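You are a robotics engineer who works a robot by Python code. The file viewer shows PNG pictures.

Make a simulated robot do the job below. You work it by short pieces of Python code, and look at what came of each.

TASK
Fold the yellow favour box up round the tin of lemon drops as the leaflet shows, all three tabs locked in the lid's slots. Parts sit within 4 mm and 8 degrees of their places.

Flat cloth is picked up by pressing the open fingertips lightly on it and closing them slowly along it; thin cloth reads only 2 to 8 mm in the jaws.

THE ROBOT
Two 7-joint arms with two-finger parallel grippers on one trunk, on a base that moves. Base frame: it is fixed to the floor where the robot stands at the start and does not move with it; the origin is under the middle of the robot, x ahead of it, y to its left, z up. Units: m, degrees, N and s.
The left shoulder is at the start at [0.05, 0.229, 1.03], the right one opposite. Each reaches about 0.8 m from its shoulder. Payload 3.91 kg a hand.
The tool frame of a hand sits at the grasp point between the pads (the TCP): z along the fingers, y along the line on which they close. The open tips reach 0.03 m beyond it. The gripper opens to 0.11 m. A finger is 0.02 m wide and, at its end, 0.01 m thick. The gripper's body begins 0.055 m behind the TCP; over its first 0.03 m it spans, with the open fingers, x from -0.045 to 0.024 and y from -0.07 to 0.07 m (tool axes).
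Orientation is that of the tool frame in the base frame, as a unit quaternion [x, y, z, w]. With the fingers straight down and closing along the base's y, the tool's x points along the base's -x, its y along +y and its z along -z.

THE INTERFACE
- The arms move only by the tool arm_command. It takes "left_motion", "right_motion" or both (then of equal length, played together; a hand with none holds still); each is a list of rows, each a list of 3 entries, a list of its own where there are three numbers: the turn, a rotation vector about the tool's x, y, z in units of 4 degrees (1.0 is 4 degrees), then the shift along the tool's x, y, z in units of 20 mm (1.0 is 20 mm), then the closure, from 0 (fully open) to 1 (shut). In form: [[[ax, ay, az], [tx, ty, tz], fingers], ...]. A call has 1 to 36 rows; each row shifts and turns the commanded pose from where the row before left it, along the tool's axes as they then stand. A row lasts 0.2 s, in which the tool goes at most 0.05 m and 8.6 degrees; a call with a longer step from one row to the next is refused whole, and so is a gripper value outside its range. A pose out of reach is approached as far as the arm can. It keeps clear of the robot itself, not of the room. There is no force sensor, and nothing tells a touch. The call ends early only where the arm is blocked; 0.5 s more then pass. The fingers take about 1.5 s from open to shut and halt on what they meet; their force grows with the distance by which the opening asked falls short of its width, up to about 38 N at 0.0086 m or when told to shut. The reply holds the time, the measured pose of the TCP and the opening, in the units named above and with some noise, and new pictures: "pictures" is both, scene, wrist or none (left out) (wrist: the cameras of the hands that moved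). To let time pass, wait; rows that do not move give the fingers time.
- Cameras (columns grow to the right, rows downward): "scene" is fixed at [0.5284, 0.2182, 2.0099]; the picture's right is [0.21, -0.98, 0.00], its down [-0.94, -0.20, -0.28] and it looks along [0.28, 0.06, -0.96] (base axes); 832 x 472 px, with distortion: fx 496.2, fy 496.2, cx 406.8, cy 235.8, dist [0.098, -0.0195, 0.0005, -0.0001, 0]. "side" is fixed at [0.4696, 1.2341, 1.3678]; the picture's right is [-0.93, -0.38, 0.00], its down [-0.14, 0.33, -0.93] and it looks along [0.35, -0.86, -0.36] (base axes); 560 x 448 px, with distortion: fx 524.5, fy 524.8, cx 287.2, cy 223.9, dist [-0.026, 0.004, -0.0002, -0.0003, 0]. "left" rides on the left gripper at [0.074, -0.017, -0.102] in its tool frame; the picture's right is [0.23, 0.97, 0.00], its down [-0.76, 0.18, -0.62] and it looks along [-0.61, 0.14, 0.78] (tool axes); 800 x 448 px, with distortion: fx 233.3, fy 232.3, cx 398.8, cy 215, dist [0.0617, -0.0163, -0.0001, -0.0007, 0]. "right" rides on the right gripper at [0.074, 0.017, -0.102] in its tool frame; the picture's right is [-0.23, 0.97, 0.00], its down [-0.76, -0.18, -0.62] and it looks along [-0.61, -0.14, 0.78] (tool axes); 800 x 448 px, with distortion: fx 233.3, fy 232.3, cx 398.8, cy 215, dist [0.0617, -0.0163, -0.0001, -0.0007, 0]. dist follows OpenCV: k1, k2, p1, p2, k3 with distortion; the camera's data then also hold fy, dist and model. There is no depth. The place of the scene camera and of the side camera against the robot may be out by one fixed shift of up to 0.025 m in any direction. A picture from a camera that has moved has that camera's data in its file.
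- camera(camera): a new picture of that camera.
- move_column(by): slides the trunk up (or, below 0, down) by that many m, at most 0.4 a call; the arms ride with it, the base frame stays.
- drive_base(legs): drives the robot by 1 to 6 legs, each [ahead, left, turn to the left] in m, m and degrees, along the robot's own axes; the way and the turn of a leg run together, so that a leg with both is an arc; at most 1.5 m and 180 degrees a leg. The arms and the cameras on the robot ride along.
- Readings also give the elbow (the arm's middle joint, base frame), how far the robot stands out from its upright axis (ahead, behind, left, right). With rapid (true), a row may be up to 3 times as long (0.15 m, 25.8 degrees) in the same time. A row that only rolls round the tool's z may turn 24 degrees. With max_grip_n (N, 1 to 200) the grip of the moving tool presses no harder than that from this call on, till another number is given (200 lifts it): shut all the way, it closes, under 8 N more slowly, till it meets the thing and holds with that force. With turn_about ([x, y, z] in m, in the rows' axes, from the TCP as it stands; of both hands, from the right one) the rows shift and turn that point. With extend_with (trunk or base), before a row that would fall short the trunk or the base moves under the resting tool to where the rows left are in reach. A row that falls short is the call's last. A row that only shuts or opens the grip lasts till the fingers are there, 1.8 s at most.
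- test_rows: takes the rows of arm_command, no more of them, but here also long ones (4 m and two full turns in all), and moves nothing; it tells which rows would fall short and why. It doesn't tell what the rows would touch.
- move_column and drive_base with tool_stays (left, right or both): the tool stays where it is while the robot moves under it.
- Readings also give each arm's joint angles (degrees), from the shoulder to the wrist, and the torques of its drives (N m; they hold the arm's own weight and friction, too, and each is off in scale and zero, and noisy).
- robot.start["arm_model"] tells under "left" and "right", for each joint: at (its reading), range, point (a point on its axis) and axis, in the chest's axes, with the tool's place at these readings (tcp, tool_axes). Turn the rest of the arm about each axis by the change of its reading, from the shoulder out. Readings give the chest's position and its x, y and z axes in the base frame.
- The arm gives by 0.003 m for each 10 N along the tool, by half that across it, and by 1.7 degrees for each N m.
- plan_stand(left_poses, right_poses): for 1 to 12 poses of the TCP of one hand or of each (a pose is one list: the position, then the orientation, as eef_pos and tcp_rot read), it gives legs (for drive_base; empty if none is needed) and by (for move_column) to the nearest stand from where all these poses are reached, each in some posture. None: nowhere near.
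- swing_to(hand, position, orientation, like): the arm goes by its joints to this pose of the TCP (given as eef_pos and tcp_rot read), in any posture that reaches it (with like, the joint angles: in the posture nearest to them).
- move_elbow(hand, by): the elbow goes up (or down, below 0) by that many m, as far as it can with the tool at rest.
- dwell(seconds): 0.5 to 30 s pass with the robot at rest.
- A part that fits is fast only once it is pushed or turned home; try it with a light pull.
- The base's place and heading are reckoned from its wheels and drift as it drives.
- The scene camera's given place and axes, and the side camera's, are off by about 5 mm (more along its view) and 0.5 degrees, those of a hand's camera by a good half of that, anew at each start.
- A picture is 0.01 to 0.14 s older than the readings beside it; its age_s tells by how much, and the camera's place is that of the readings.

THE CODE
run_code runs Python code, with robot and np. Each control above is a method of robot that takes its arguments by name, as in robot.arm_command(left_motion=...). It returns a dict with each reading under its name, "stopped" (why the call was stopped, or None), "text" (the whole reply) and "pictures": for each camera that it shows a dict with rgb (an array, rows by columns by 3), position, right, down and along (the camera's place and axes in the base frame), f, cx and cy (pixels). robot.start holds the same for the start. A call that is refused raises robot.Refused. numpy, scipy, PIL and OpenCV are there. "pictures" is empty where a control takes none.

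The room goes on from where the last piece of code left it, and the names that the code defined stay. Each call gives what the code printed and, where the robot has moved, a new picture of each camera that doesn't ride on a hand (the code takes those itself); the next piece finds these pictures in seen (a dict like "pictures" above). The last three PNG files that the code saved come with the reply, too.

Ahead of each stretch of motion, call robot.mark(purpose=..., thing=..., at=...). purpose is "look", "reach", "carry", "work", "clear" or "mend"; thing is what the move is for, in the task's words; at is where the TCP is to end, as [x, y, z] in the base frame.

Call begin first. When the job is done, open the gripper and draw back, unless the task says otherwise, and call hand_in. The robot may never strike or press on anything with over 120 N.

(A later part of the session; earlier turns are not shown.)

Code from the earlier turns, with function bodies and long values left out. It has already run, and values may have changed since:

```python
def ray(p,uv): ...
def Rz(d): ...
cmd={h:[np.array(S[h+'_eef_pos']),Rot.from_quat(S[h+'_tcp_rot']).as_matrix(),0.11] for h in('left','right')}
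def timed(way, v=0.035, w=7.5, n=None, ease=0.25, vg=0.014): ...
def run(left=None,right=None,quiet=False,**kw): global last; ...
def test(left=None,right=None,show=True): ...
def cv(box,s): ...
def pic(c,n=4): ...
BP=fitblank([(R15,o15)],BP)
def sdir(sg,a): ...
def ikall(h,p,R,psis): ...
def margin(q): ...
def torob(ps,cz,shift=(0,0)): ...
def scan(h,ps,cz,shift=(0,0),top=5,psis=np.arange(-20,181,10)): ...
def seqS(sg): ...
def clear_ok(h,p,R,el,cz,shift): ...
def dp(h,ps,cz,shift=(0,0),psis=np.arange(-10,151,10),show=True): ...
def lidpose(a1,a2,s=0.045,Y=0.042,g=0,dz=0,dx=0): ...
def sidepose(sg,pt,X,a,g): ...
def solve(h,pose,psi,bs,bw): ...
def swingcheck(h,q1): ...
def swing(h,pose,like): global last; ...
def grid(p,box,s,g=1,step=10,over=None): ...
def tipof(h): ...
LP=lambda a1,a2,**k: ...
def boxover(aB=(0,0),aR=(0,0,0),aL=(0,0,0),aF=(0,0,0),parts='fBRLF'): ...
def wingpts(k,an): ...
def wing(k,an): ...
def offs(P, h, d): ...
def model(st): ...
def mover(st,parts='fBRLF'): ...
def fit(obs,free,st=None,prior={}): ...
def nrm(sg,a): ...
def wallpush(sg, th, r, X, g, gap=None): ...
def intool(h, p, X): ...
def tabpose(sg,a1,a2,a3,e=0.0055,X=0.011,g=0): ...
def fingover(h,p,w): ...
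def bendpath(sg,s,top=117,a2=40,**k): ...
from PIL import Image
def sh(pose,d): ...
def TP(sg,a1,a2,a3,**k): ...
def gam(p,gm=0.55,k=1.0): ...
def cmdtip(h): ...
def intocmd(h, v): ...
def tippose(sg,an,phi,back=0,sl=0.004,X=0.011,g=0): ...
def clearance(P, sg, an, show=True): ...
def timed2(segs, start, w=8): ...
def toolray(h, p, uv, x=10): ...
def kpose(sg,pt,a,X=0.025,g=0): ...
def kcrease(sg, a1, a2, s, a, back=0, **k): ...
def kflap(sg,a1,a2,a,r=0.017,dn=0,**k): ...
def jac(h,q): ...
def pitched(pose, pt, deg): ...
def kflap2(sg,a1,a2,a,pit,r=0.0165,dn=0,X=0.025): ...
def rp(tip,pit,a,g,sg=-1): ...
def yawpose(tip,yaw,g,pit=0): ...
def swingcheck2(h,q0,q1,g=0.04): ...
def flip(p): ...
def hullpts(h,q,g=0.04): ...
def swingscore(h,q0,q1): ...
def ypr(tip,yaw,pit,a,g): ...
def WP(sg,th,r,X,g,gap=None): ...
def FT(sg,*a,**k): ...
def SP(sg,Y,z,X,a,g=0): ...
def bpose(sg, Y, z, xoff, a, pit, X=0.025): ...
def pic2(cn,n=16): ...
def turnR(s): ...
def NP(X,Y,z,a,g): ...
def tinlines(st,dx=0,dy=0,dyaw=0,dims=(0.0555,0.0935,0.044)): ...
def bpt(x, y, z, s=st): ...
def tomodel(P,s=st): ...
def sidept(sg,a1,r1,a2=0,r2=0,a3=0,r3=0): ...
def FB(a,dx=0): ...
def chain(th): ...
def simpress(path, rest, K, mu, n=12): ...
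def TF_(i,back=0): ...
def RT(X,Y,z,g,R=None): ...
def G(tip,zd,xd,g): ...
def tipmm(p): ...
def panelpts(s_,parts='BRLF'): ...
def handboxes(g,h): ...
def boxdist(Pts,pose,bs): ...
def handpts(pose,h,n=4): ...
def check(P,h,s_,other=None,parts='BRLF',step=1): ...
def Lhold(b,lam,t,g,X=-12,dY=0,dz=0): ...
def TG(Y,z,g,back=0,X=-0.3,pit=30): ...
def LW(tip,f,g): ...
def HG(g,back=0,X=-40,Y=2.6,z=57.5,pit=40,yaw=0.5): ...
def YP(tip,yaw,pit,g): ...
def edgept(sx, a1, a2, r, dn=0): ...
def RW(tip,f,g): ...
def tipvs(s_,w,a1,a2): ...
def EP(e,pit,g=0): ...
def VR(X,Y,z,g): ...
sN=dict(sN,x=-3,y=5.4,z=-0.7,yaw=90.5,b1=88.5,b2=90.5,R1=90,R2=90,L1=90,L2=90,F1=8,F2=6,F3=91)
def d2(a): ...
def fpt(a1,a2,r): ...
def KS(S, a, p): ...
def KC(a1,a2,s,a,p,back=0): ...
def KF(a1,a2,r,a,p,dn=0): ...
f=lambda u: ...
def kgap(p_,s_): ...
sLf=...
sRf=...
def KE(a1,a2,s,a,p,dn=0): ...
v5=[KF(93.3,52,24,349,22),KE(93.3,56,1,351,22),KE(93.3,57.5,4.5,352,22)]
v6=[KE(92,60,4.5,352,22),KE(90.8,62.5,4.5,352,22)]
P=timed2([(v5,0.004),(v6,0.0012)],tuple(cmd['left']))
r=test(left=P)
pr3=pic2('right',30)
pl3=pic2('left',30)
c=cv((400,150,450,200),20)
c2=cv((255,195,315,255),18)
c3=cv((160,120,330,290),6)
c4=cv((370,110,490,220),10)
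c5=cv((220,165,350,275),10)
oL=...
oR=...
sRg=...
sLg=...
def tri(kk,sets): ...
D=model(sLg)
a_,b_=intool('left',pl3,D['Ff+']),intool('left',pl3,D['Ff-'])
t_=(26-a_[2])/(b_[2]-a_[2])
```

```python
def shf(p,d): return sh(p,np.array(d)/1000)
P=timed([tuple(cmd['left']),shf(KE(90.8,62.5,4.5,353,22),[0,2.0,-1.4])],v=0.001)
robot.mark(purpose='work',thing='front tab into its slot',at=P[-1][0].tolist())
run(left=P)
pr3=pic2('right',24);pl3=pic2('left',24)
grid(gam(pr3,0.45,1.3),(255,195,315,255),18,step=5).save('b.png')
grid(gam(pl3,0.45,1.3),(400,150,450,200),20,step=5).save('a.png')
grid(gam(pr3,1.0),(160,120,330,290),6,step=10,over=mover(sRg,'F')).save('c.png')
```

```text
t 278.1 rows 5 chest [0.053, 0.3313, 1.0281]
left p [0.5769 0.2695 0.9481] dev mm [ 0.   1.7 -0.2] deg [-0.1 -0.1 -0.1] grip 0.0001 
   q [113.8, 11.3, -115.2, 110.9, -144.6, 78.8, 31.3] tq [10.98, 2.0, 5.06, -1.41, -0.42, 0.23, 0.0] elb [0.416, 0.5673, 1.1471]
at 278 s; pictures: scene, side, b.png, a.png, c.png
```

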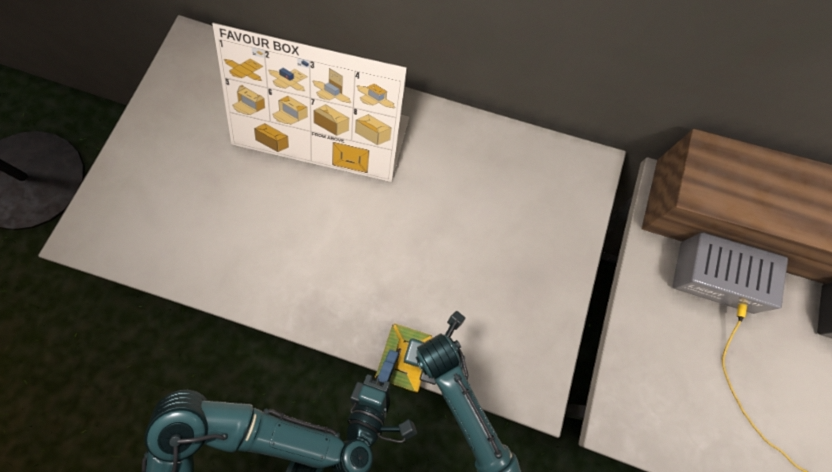

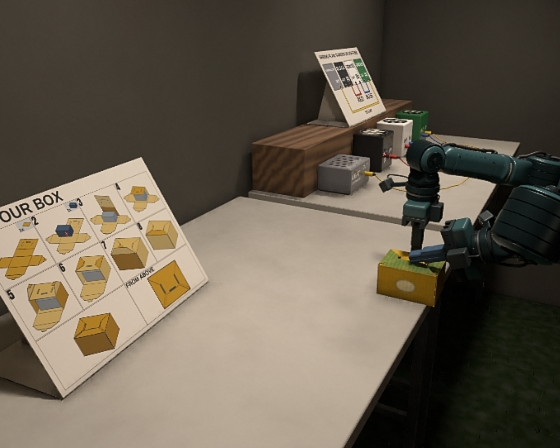

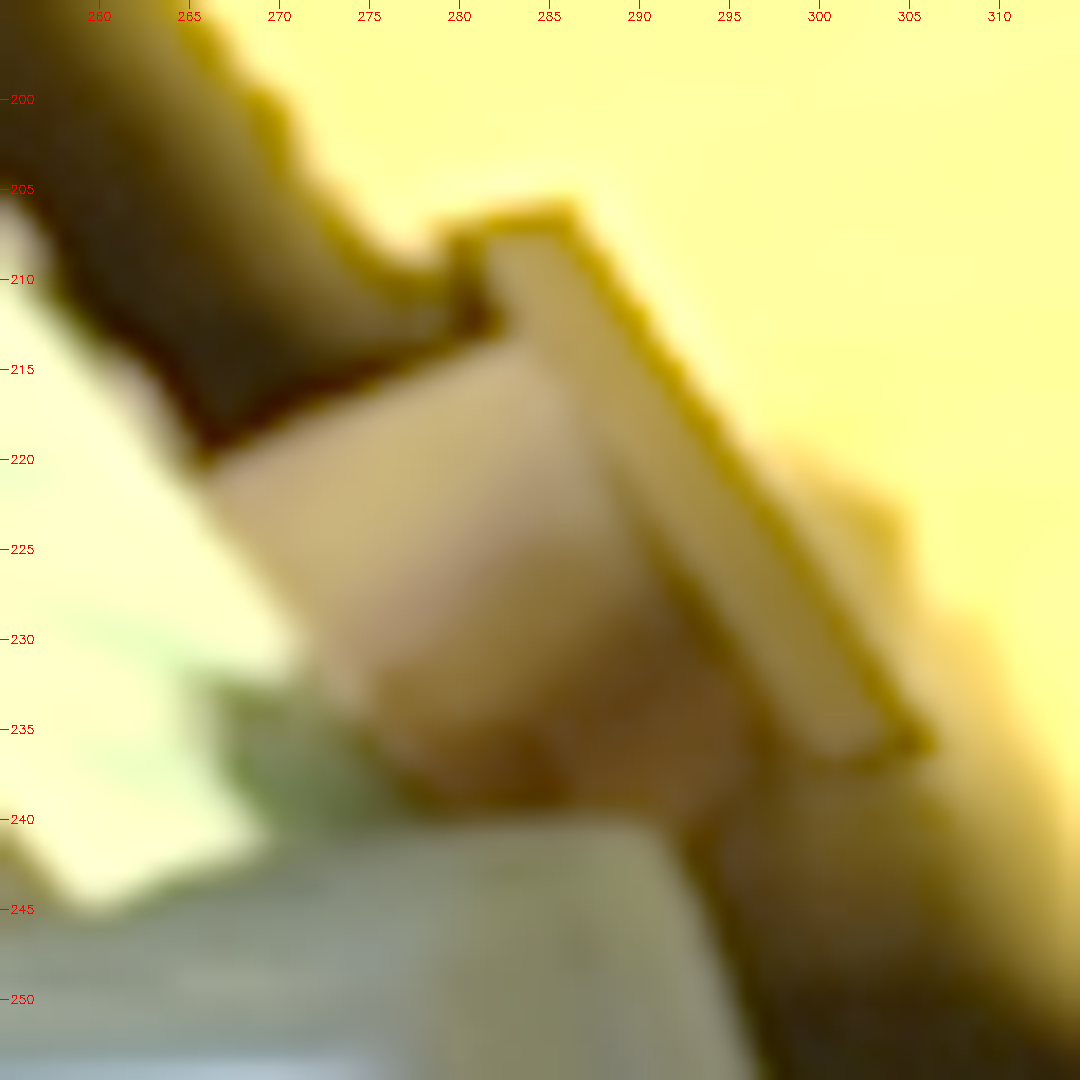

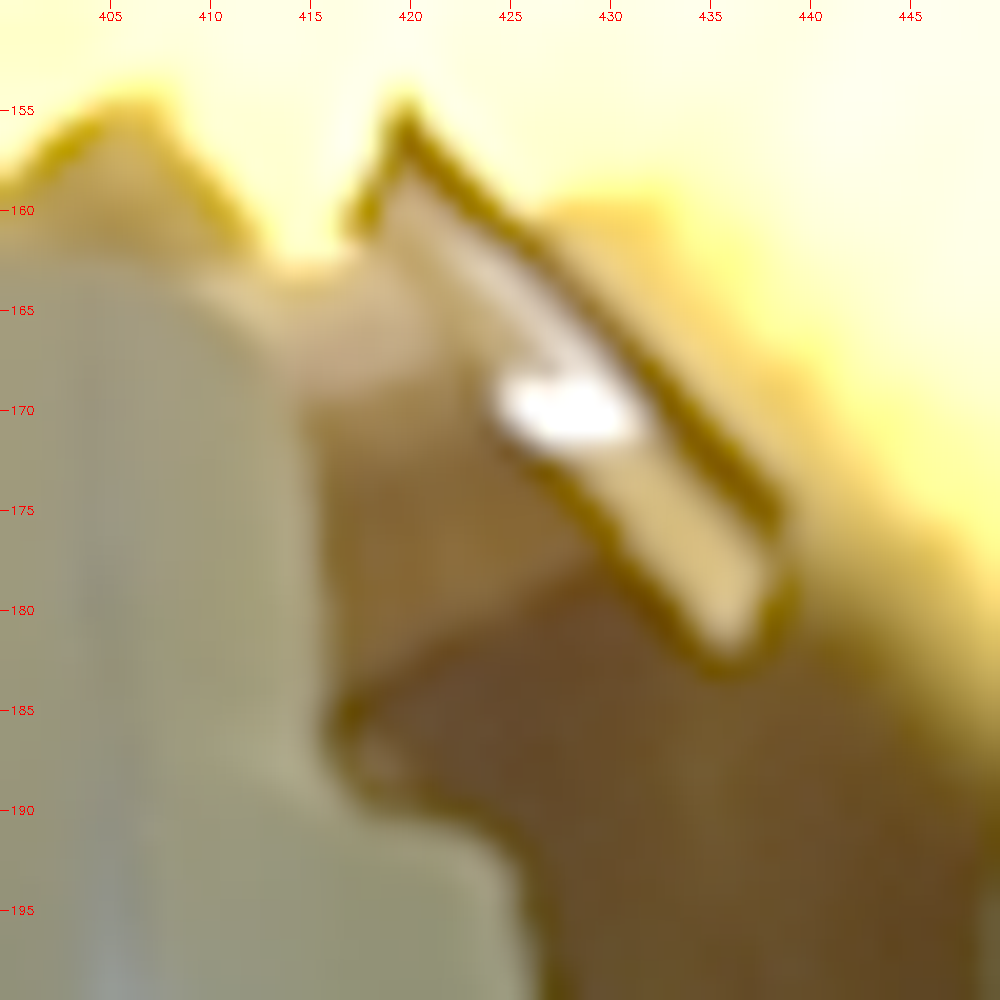

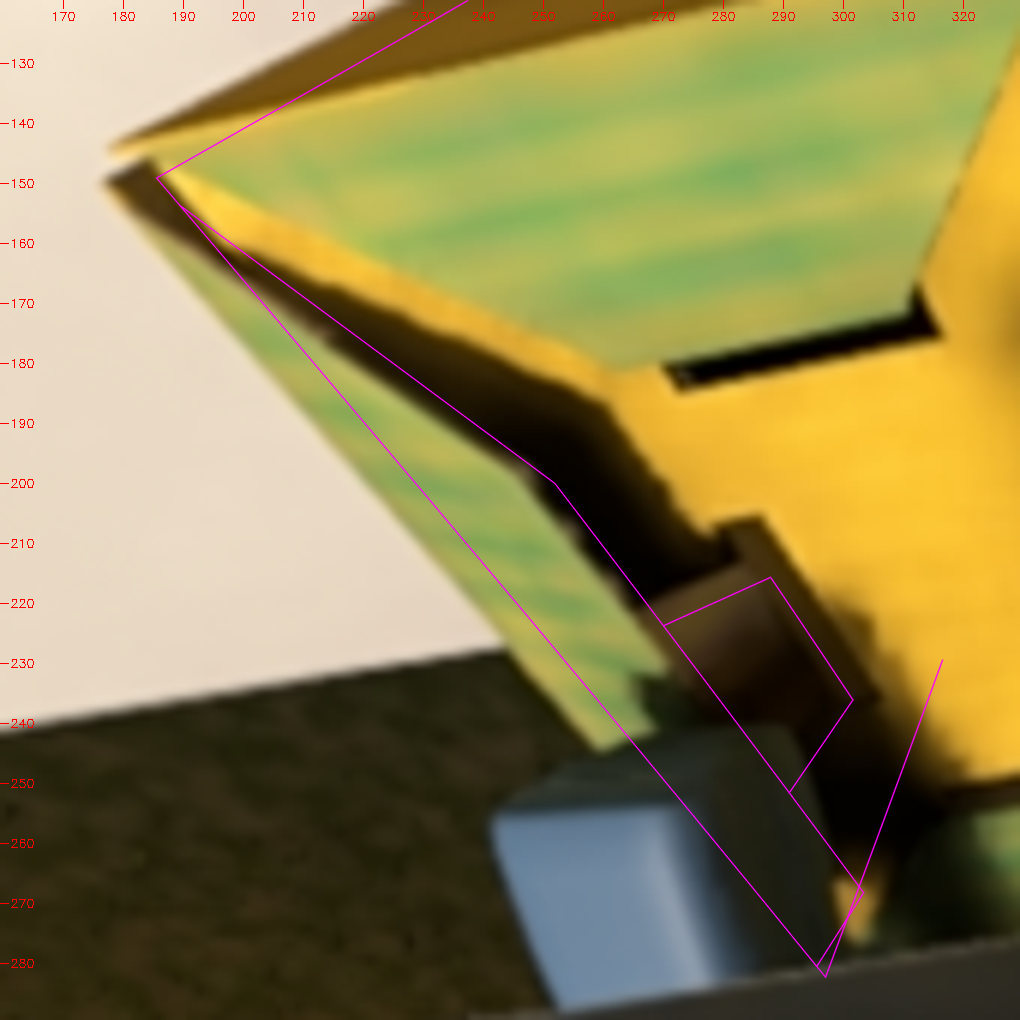

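```python
c=cv((400,150,450,200),20);c2=cv((255,195,315,255),18);c3=cv((160,120,330,290),6)
oL={'Sf0r':c(405,100),'Sf0l':c(808,560),'Sf1l':c(735,685),'Ft-':c(385,262),'Ft+':c(605,540)}
oR={'Sf0r':c2(570,198),'Sf1r':c2(420,226),'Sf0l':c2(942,748),'Si0r':c3(945,340),'Si1r':c3(680,394),'Ft-':c2(525,335),'Ft+':c2(775,735),'Fb-':c2(205,470),'Ff-':c3(522,468),'Fw-':c3(104,183),'Rw+':c3(106,152)}
sRh=fit([(pr3,oR)],['x','y','z','F1','F2','F3'],dict(sRg,F1=90,F2=65),prior={'x':(-2.5,1.5),'y':(5,2),'z':(-0.7,1),'F3':(90,1.5)})
sLh=fit([(pl3,oL)],['x','y','z','F1','F2'],dict(sRh,yaw=sLf['yaw']),prior={'x':(-3,1.5),'y':(5,3),'z':(0,1.5),'F2':(sRh['F2'],1.5),'F1':(sRh['F1'],1)})
for a2 in(sRh['F2'],68,72,80,90): print(round(sRh['F1'],1),round(a2),*tipvs(sRh,'F',sRh['F1'],a2))
for kk in['Ft-','Ft+']: print(kk,tri(kk,((pl3,oL,sLh),(pr3,oR,sRh))))
D=model(sLh);a_,b_=intool('left',pl3,D['Ff+']),intool('left',pl3,D['Ff-']);t_=(26-a_[2])/(b_[2]-a_[2]);print('edge',(a_+(b_-a_)*t_).round(1),'slot by cmd',intocmd('left',intool('left',pl3,D['Sf'])).round(1),'hinge',intocmd('left',intool('left',pl3,(D['Fh+']+D['Fh-'])/2)).round(1))
print(cmdtip('left'),tipmm(KE(sRh['F1'],sRh['F2'],4.5,353,22)))
pd=pic2('side',12);grid(gam(pd,0.7),(365,235,465,315),11,step=10,over=mover(dict(sRh,x=-2,y=5,z=0.3),'fF')).save('c.png')
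```

```text
rms 0.56 x=-1.6±0.2 y=5.2±0.4 z=-0.4±0.4 F1=89.7±0.3 F2=67.5±1.0 F3=88.7±1.3
rms 0.61 x=-2.7±1.0 y=6.3±0.6 z=0.1±0.9 F1=90.1±0.3 F2=65.6±0.9
89.7 67 [-0.   1.3  1.2] [-0.   6.  11.7]
89.7 68 [-0.   1.3  1. ] [-0.   5.9 11.5]
89.7 72 [-0.   1.4 -1.1] [-0.   5.3  9.7]
89.7 80 [-0.   2.  -5.3] [-0.   4.3  6. ]
89.7 90 [ -0.    3.5 -10.3] [-0.   3.9  1.2]
Ft- [9.4 0.9 1.3]
Ft+ [-9.1  0.4  2.9]
edge [ 0.2 10.7 26. ] slot by cmd [-3.2 20.9 64.4] hinge [-3.7 52.  -1.1]
[-2.898  27.9563 85.8411] [-2.898  26.4719 85.5814]
at 278 s; pictures: c.png
```

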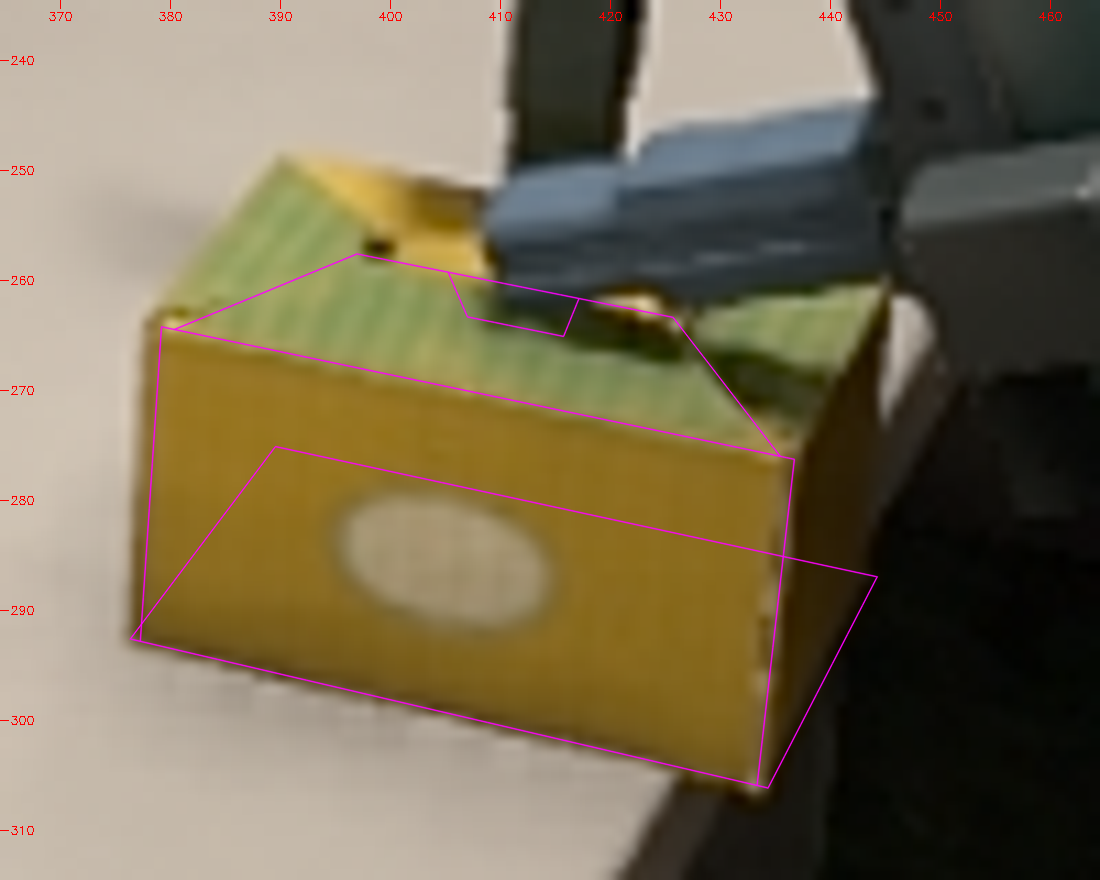

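```python
dK=cmdtip('left')-tipmm(KE(90,66.5,6,353,22));print(dK)
def KK(a1,a2,a,dn=0): return shf(KE(a1,a2,6,a,22,dn),dK)
P=timed2([([KK(90.6,72,354.5),KK(91.2,81,356.5)],0.002)],tuple(cmd['left']))
print([tipmm(p).round(1).tolist() for p in P])
pr0=pr3
robot.mark(purpose='work',thing='front tab into its slot',at=P[-1][0].tolist())
run(left=P)
pr3=pic2('right',16);pl3=pic2('left',16)
grid(gam(pr3,0.6,1.15),(235,165,335,265),11,step=5).save('b.png')
grid(gam(pl3,0.6,1.15),(375,120,465,210),11,step=5).save('a.png')
```

```text
[-0.      3.2455 -0.2027]
[[-2.9, 27.6, 85.4], [-2.9, 26.6, 84.1], [-2.9, 25.6, 82.5], [-2.9, 24.7, 80.7], [-2.9, 24.0, 79.2], [-2.9, 23.8, 78.6]]
t 279.7 rows 6 chest [0.0529, 0.3313, 1.028]
left p [0.5767 0.2633 0.9415] dev mm [0.3 0.2 0.4] deg [ 0.1  0.2 -0. ] grip 0.0001 
   q [113.6, 9.0, -116.0, 109.4, -143.5, 79.7, 29.0] tq [11.45, 1.37, 4.95, -2.03, -0.45, 0.36, -0.01] elb [0.4138, 0.5556, 1.1437]
at 280 s; pictures: scene, side, b.png, a.png
```

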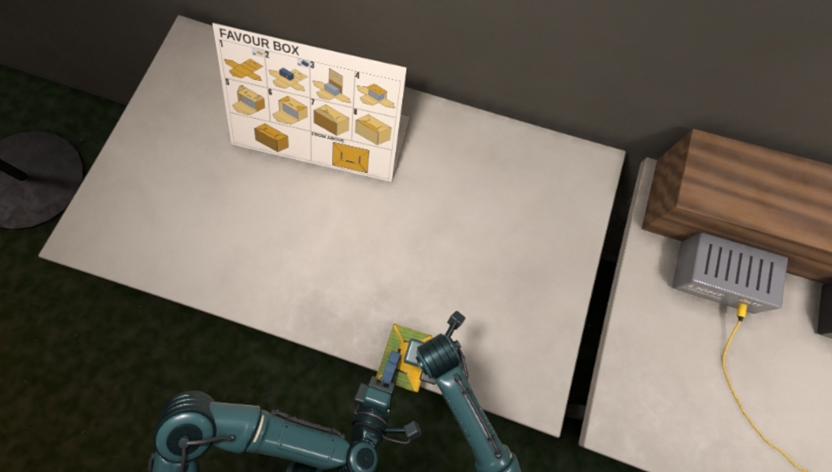

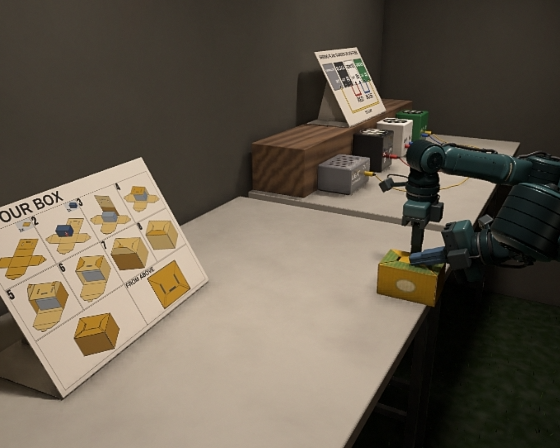

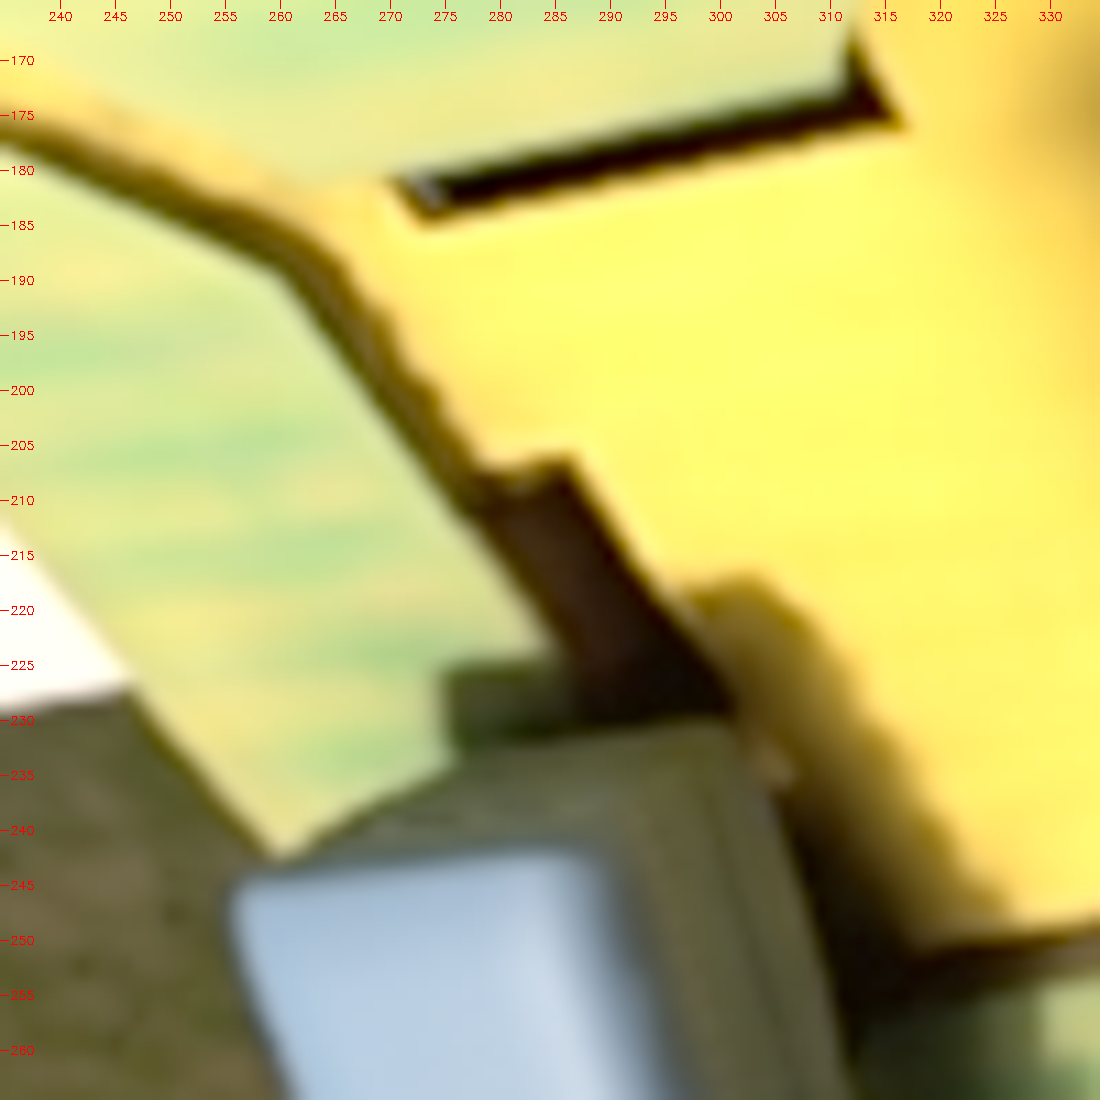

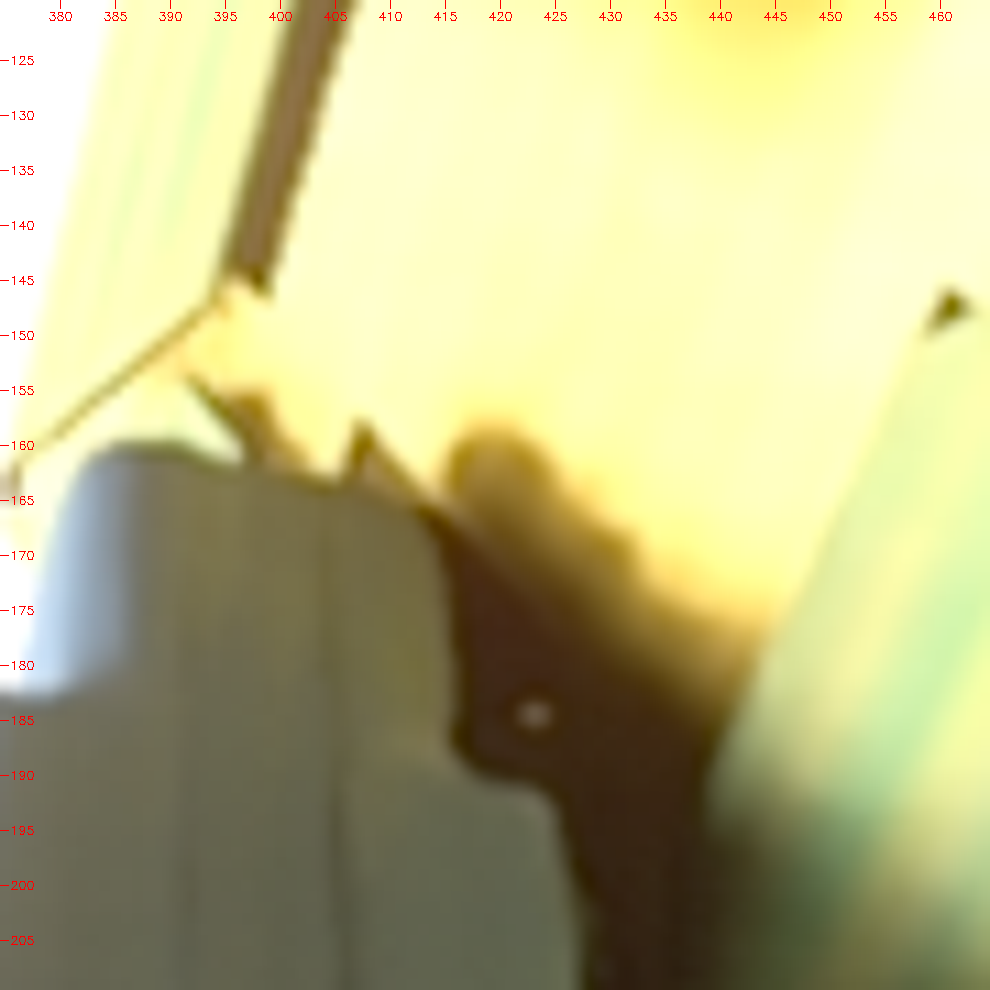

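```python
c2=cv((235,165,335,265),11)
grid(gam(pr3,1.0),(160,120,330,290),6,step=10).save('c.png')
oR={'Sf0r':c2(574,450),'Si0r':c2(908,131),'Si1r':c2(424,230),'Sf0l':c2(802,783),'Fb-':c2(480,517),'Ff-':c2(285,272)}
sRi=fit([(pr3,oR)],['x','y','z','F1','F2'],dict(sRh,F1=91,F2=82,F3=90),prior={'x':(-1.6,1),'y':(5.2,1.5),'z':(-0.4,.7),'F1':(91,.6)})
print(*tipvs(sRi,'F',sRi['F1'],sRi['F2']))
grid(gam(pr3,1.0),(160,120,330,290),6,step=10,over=mover(sRi,'F')).save('a.png')
```

```text
rms 0.43 x=-1.7±0.4 y=5.1±0.4 z=-0.8±0.6 F1=91.0±0.4 F2=83.5±1.7
[-0.   1.3 -7.8] [-0.   2.4  3.7]
at 280 s; pictures: c.png, a.png
```

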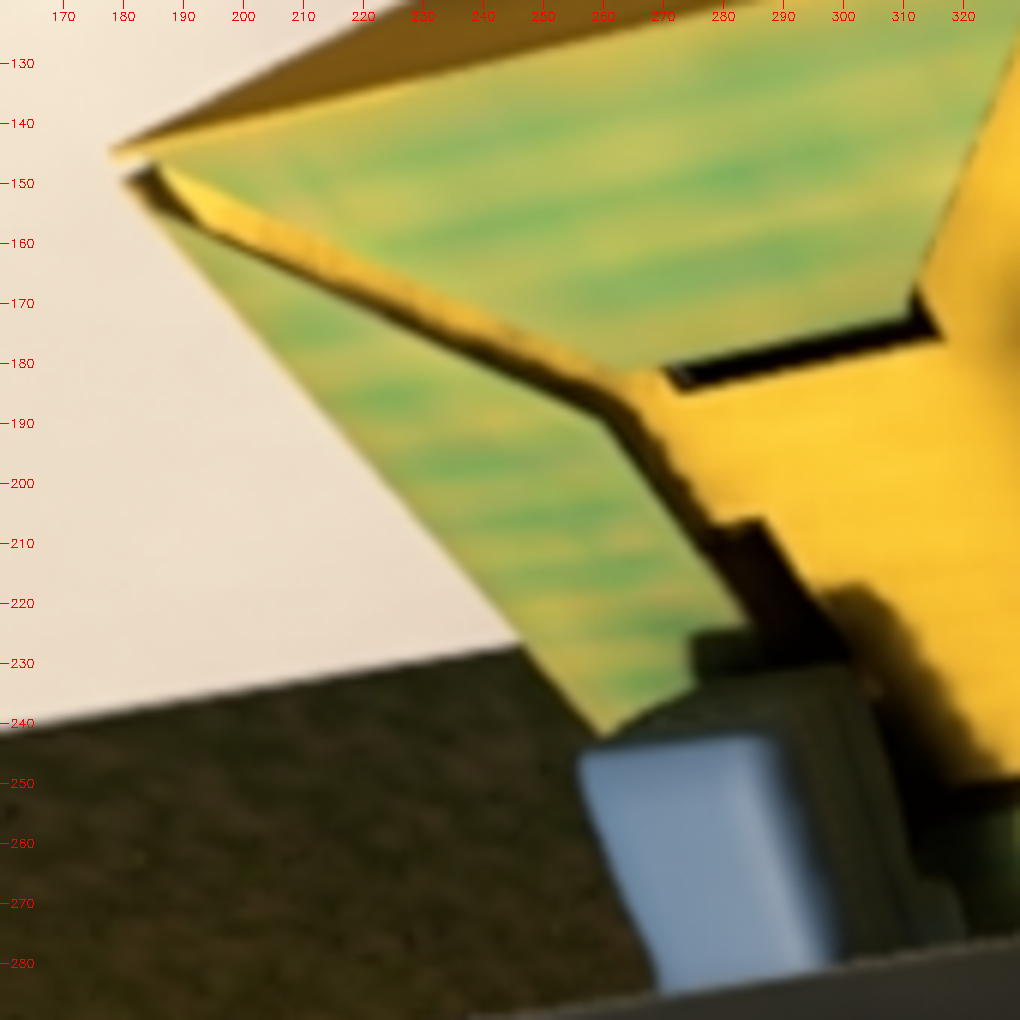

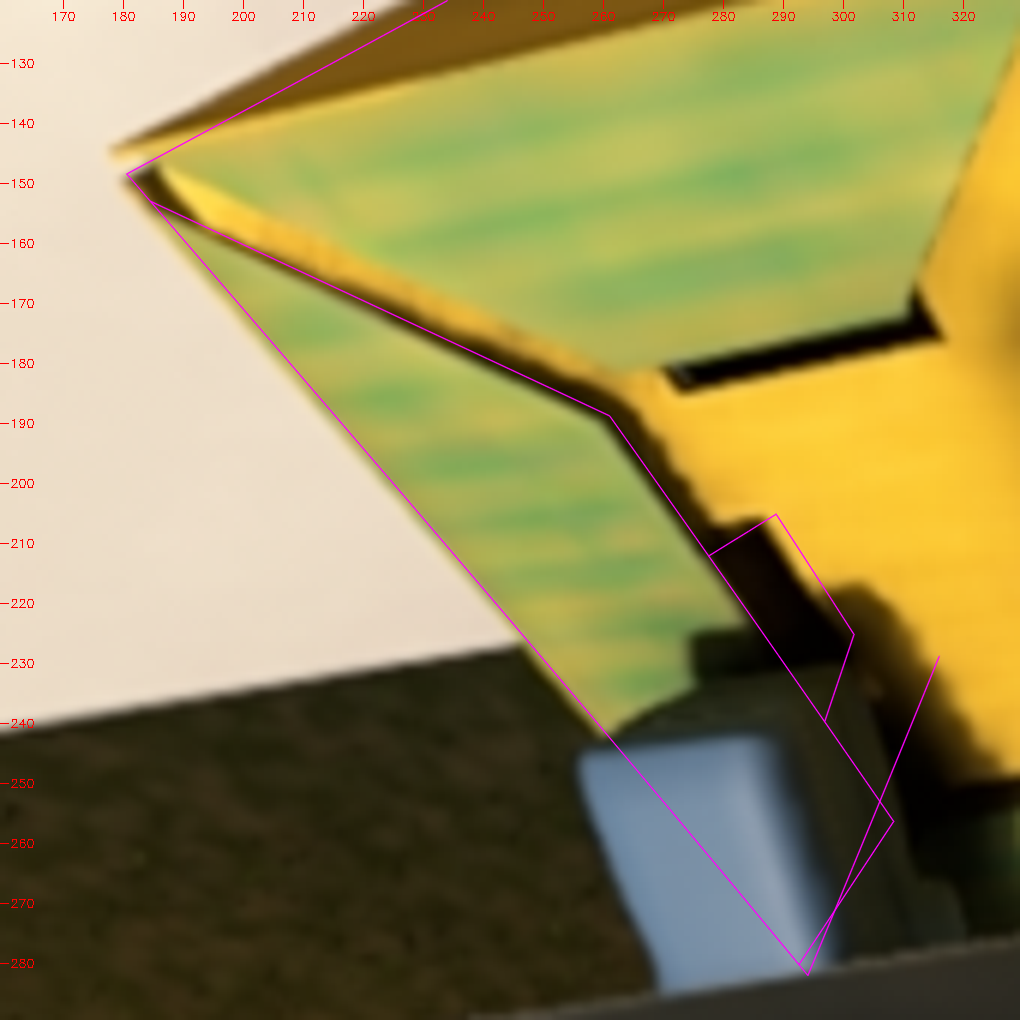

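```python
Pend=shf(KK(91.2,81,358.5),[0,-0.5,-3.4])
P=timed([tuple(cmd['left']),Pend],v=0.0015)
robot.mark(purpose='work',thing='front tab into its slot',at=P[-1][0].tolist())
run(left=P)
pr4=pic2('right',16)
Image.fromarray(np.hstack([np.array(grid(gam(p_,0.8,1.05),(235,165,335,265),7,step=10)) for p_ in(pr3,pr4)])).save('b.png')
```

```text
t 280.8 rows 5 chest [0.0528, 0.3312, 1.0281]
left p [0.5765 0.2614 0.9381] dev mm [ 0.2 -0.5  0.4] deg [-0.5 -0.4 -0. ] grip 0.0001 
   q [113.6, 8.2, -116.5, 109.1, -143.6, 80.3, 28.3] tq [10.3, 1.55, 3.88, -1.21, 0.08, 0.34, 0.04] elb [0.413, 0.551, 1.1414]
at 281 s; pictures: scene, side, b.png
```

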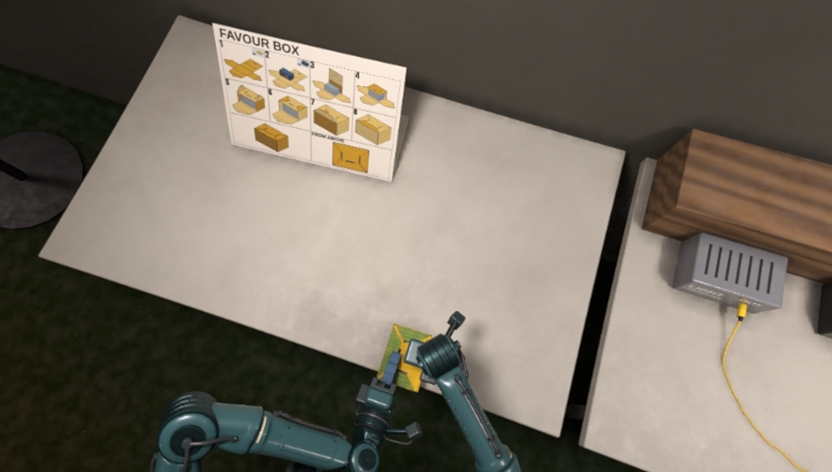

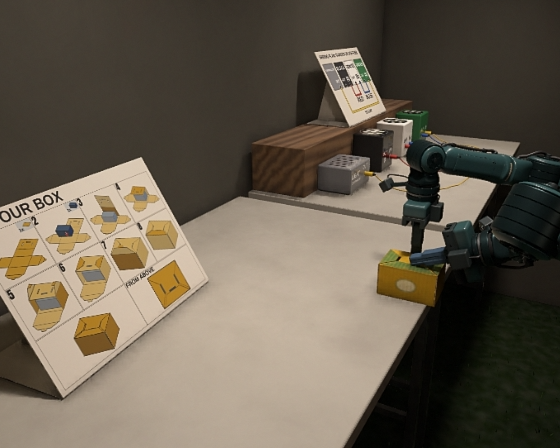

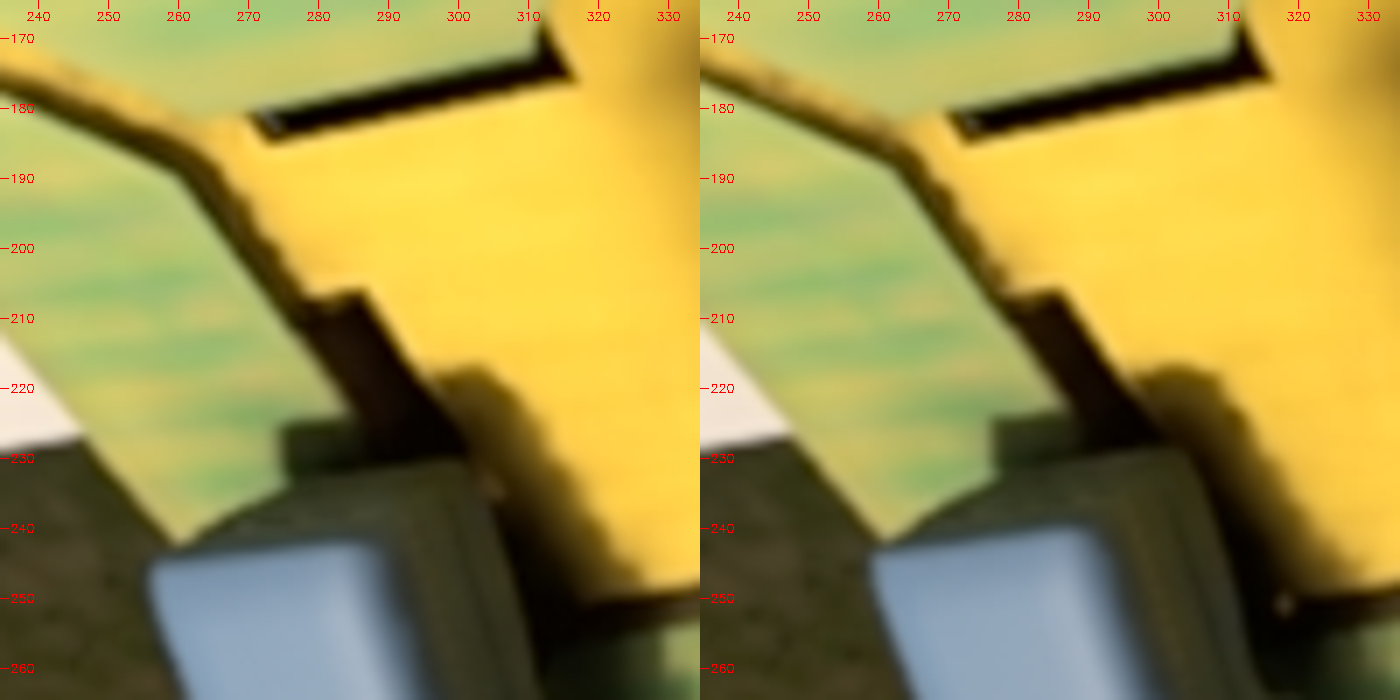

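```python
P=timed([tuple(cmd['left']),shf(Pend,[0,0,5.5])],v=0.003)
robot.mark(purpose='clear',thing='front flap of the favour box',at=P[-1][0].tolist())
run(left=P)
pr5=pic2('right',16)
Image.fromarray(np.hstack([np.array(grid(gam(p_,0.8,1.05),(235,165,335,265),7,step=10)) for p_ in(pr4,pr5)])).save('b.png')
```

```text
t 282.3 rows 4 chest [0.053, 0.3314, 1.028]
left p [0.5765 0.263  0.9435] dev mm [0.2 1.1 0.3] deg [ 0.   0.  -0.1] grip 0.0001 
   q [114.2, 8.3, -116.0, 109.0, -142.3, 80.2, 27.2] tq [11.83, 1.61, 5.44, -2.47, -0.73, 0.38, 0.01] elb [0.4144, 0.5548, 1.1451]
at 282 s; pictures: scene, side, b.png
```

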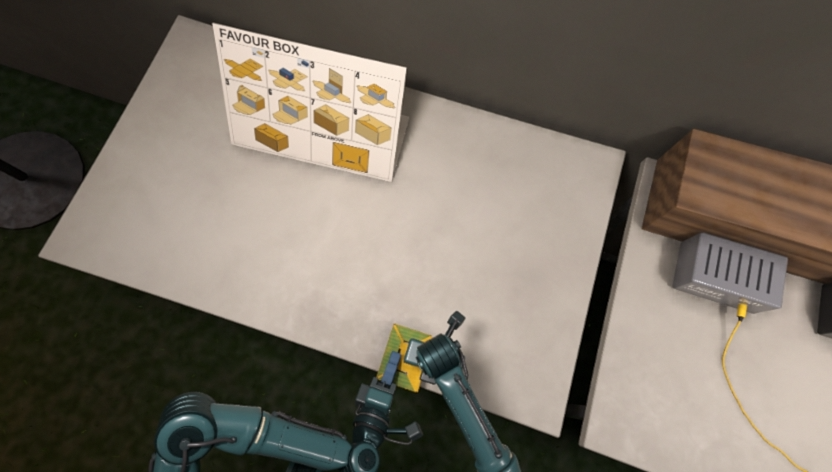

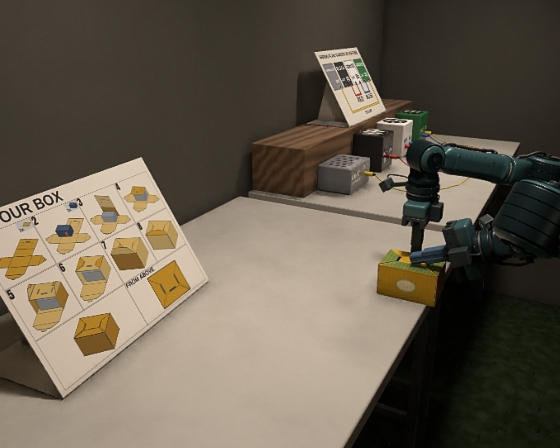

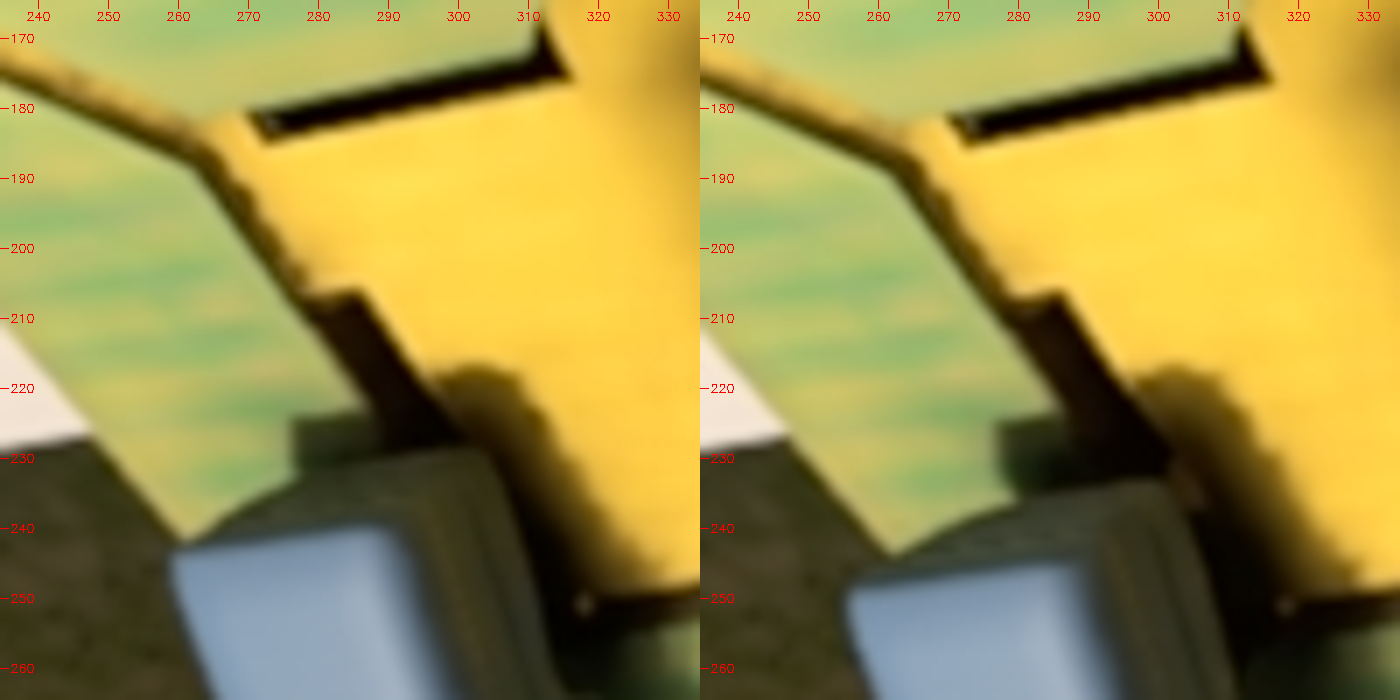

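```python
import inspect
from PIL import Image
ps={c:pic(c,4) for c in ['scene','side','left','right']}
for c in ['scene','side']:
    Image.fromarray(np.clip(ps[c]['rgb'],0,255).astype('uint8')).resize((ps[c]['rgb'].shape[1]*2,ps[c]['rgb'].shape[0]*2),Image.LANCZOS).save(f'/tmp/{c}.png')
a=np.concatenate([np.clip(ps[c]['rgb'],0,255).astype('uint8') for c in['left','right']],0)
Image.fromarray(a).resize((1200,1344),Image.LANCZOS).save('/tmp/hands.png')
print(cmdtip('left'),cmdtip('right'))
print(sRi)
```

```text
[-2.898  23.0191 80.7473] [  8.  -52.8  55. ]
{'x': np.float64(-1.6501589894405664), 'y': np.float64(5.09579366202499), 'z': np.float64(-0.7644003185777692), 'yaw': np.float64(90.37572528124764), 'pitch': 0, 'roll': 0, 'b1': np.float64(88.35550807516121), 'b2': np.float64(91.01329905982608), 'R1': 90, 'R2': 90, 'R3': np.float64(90.27866432011756), 'L1': 90, 'L2': 90, 'L3': 88, 'F1': np.float64(91.03366863034768), 'F2': np.float64(83.46298083709357), 'F3': 90}
at 282 s; pictures: scene.png, side.png, hands.png
```

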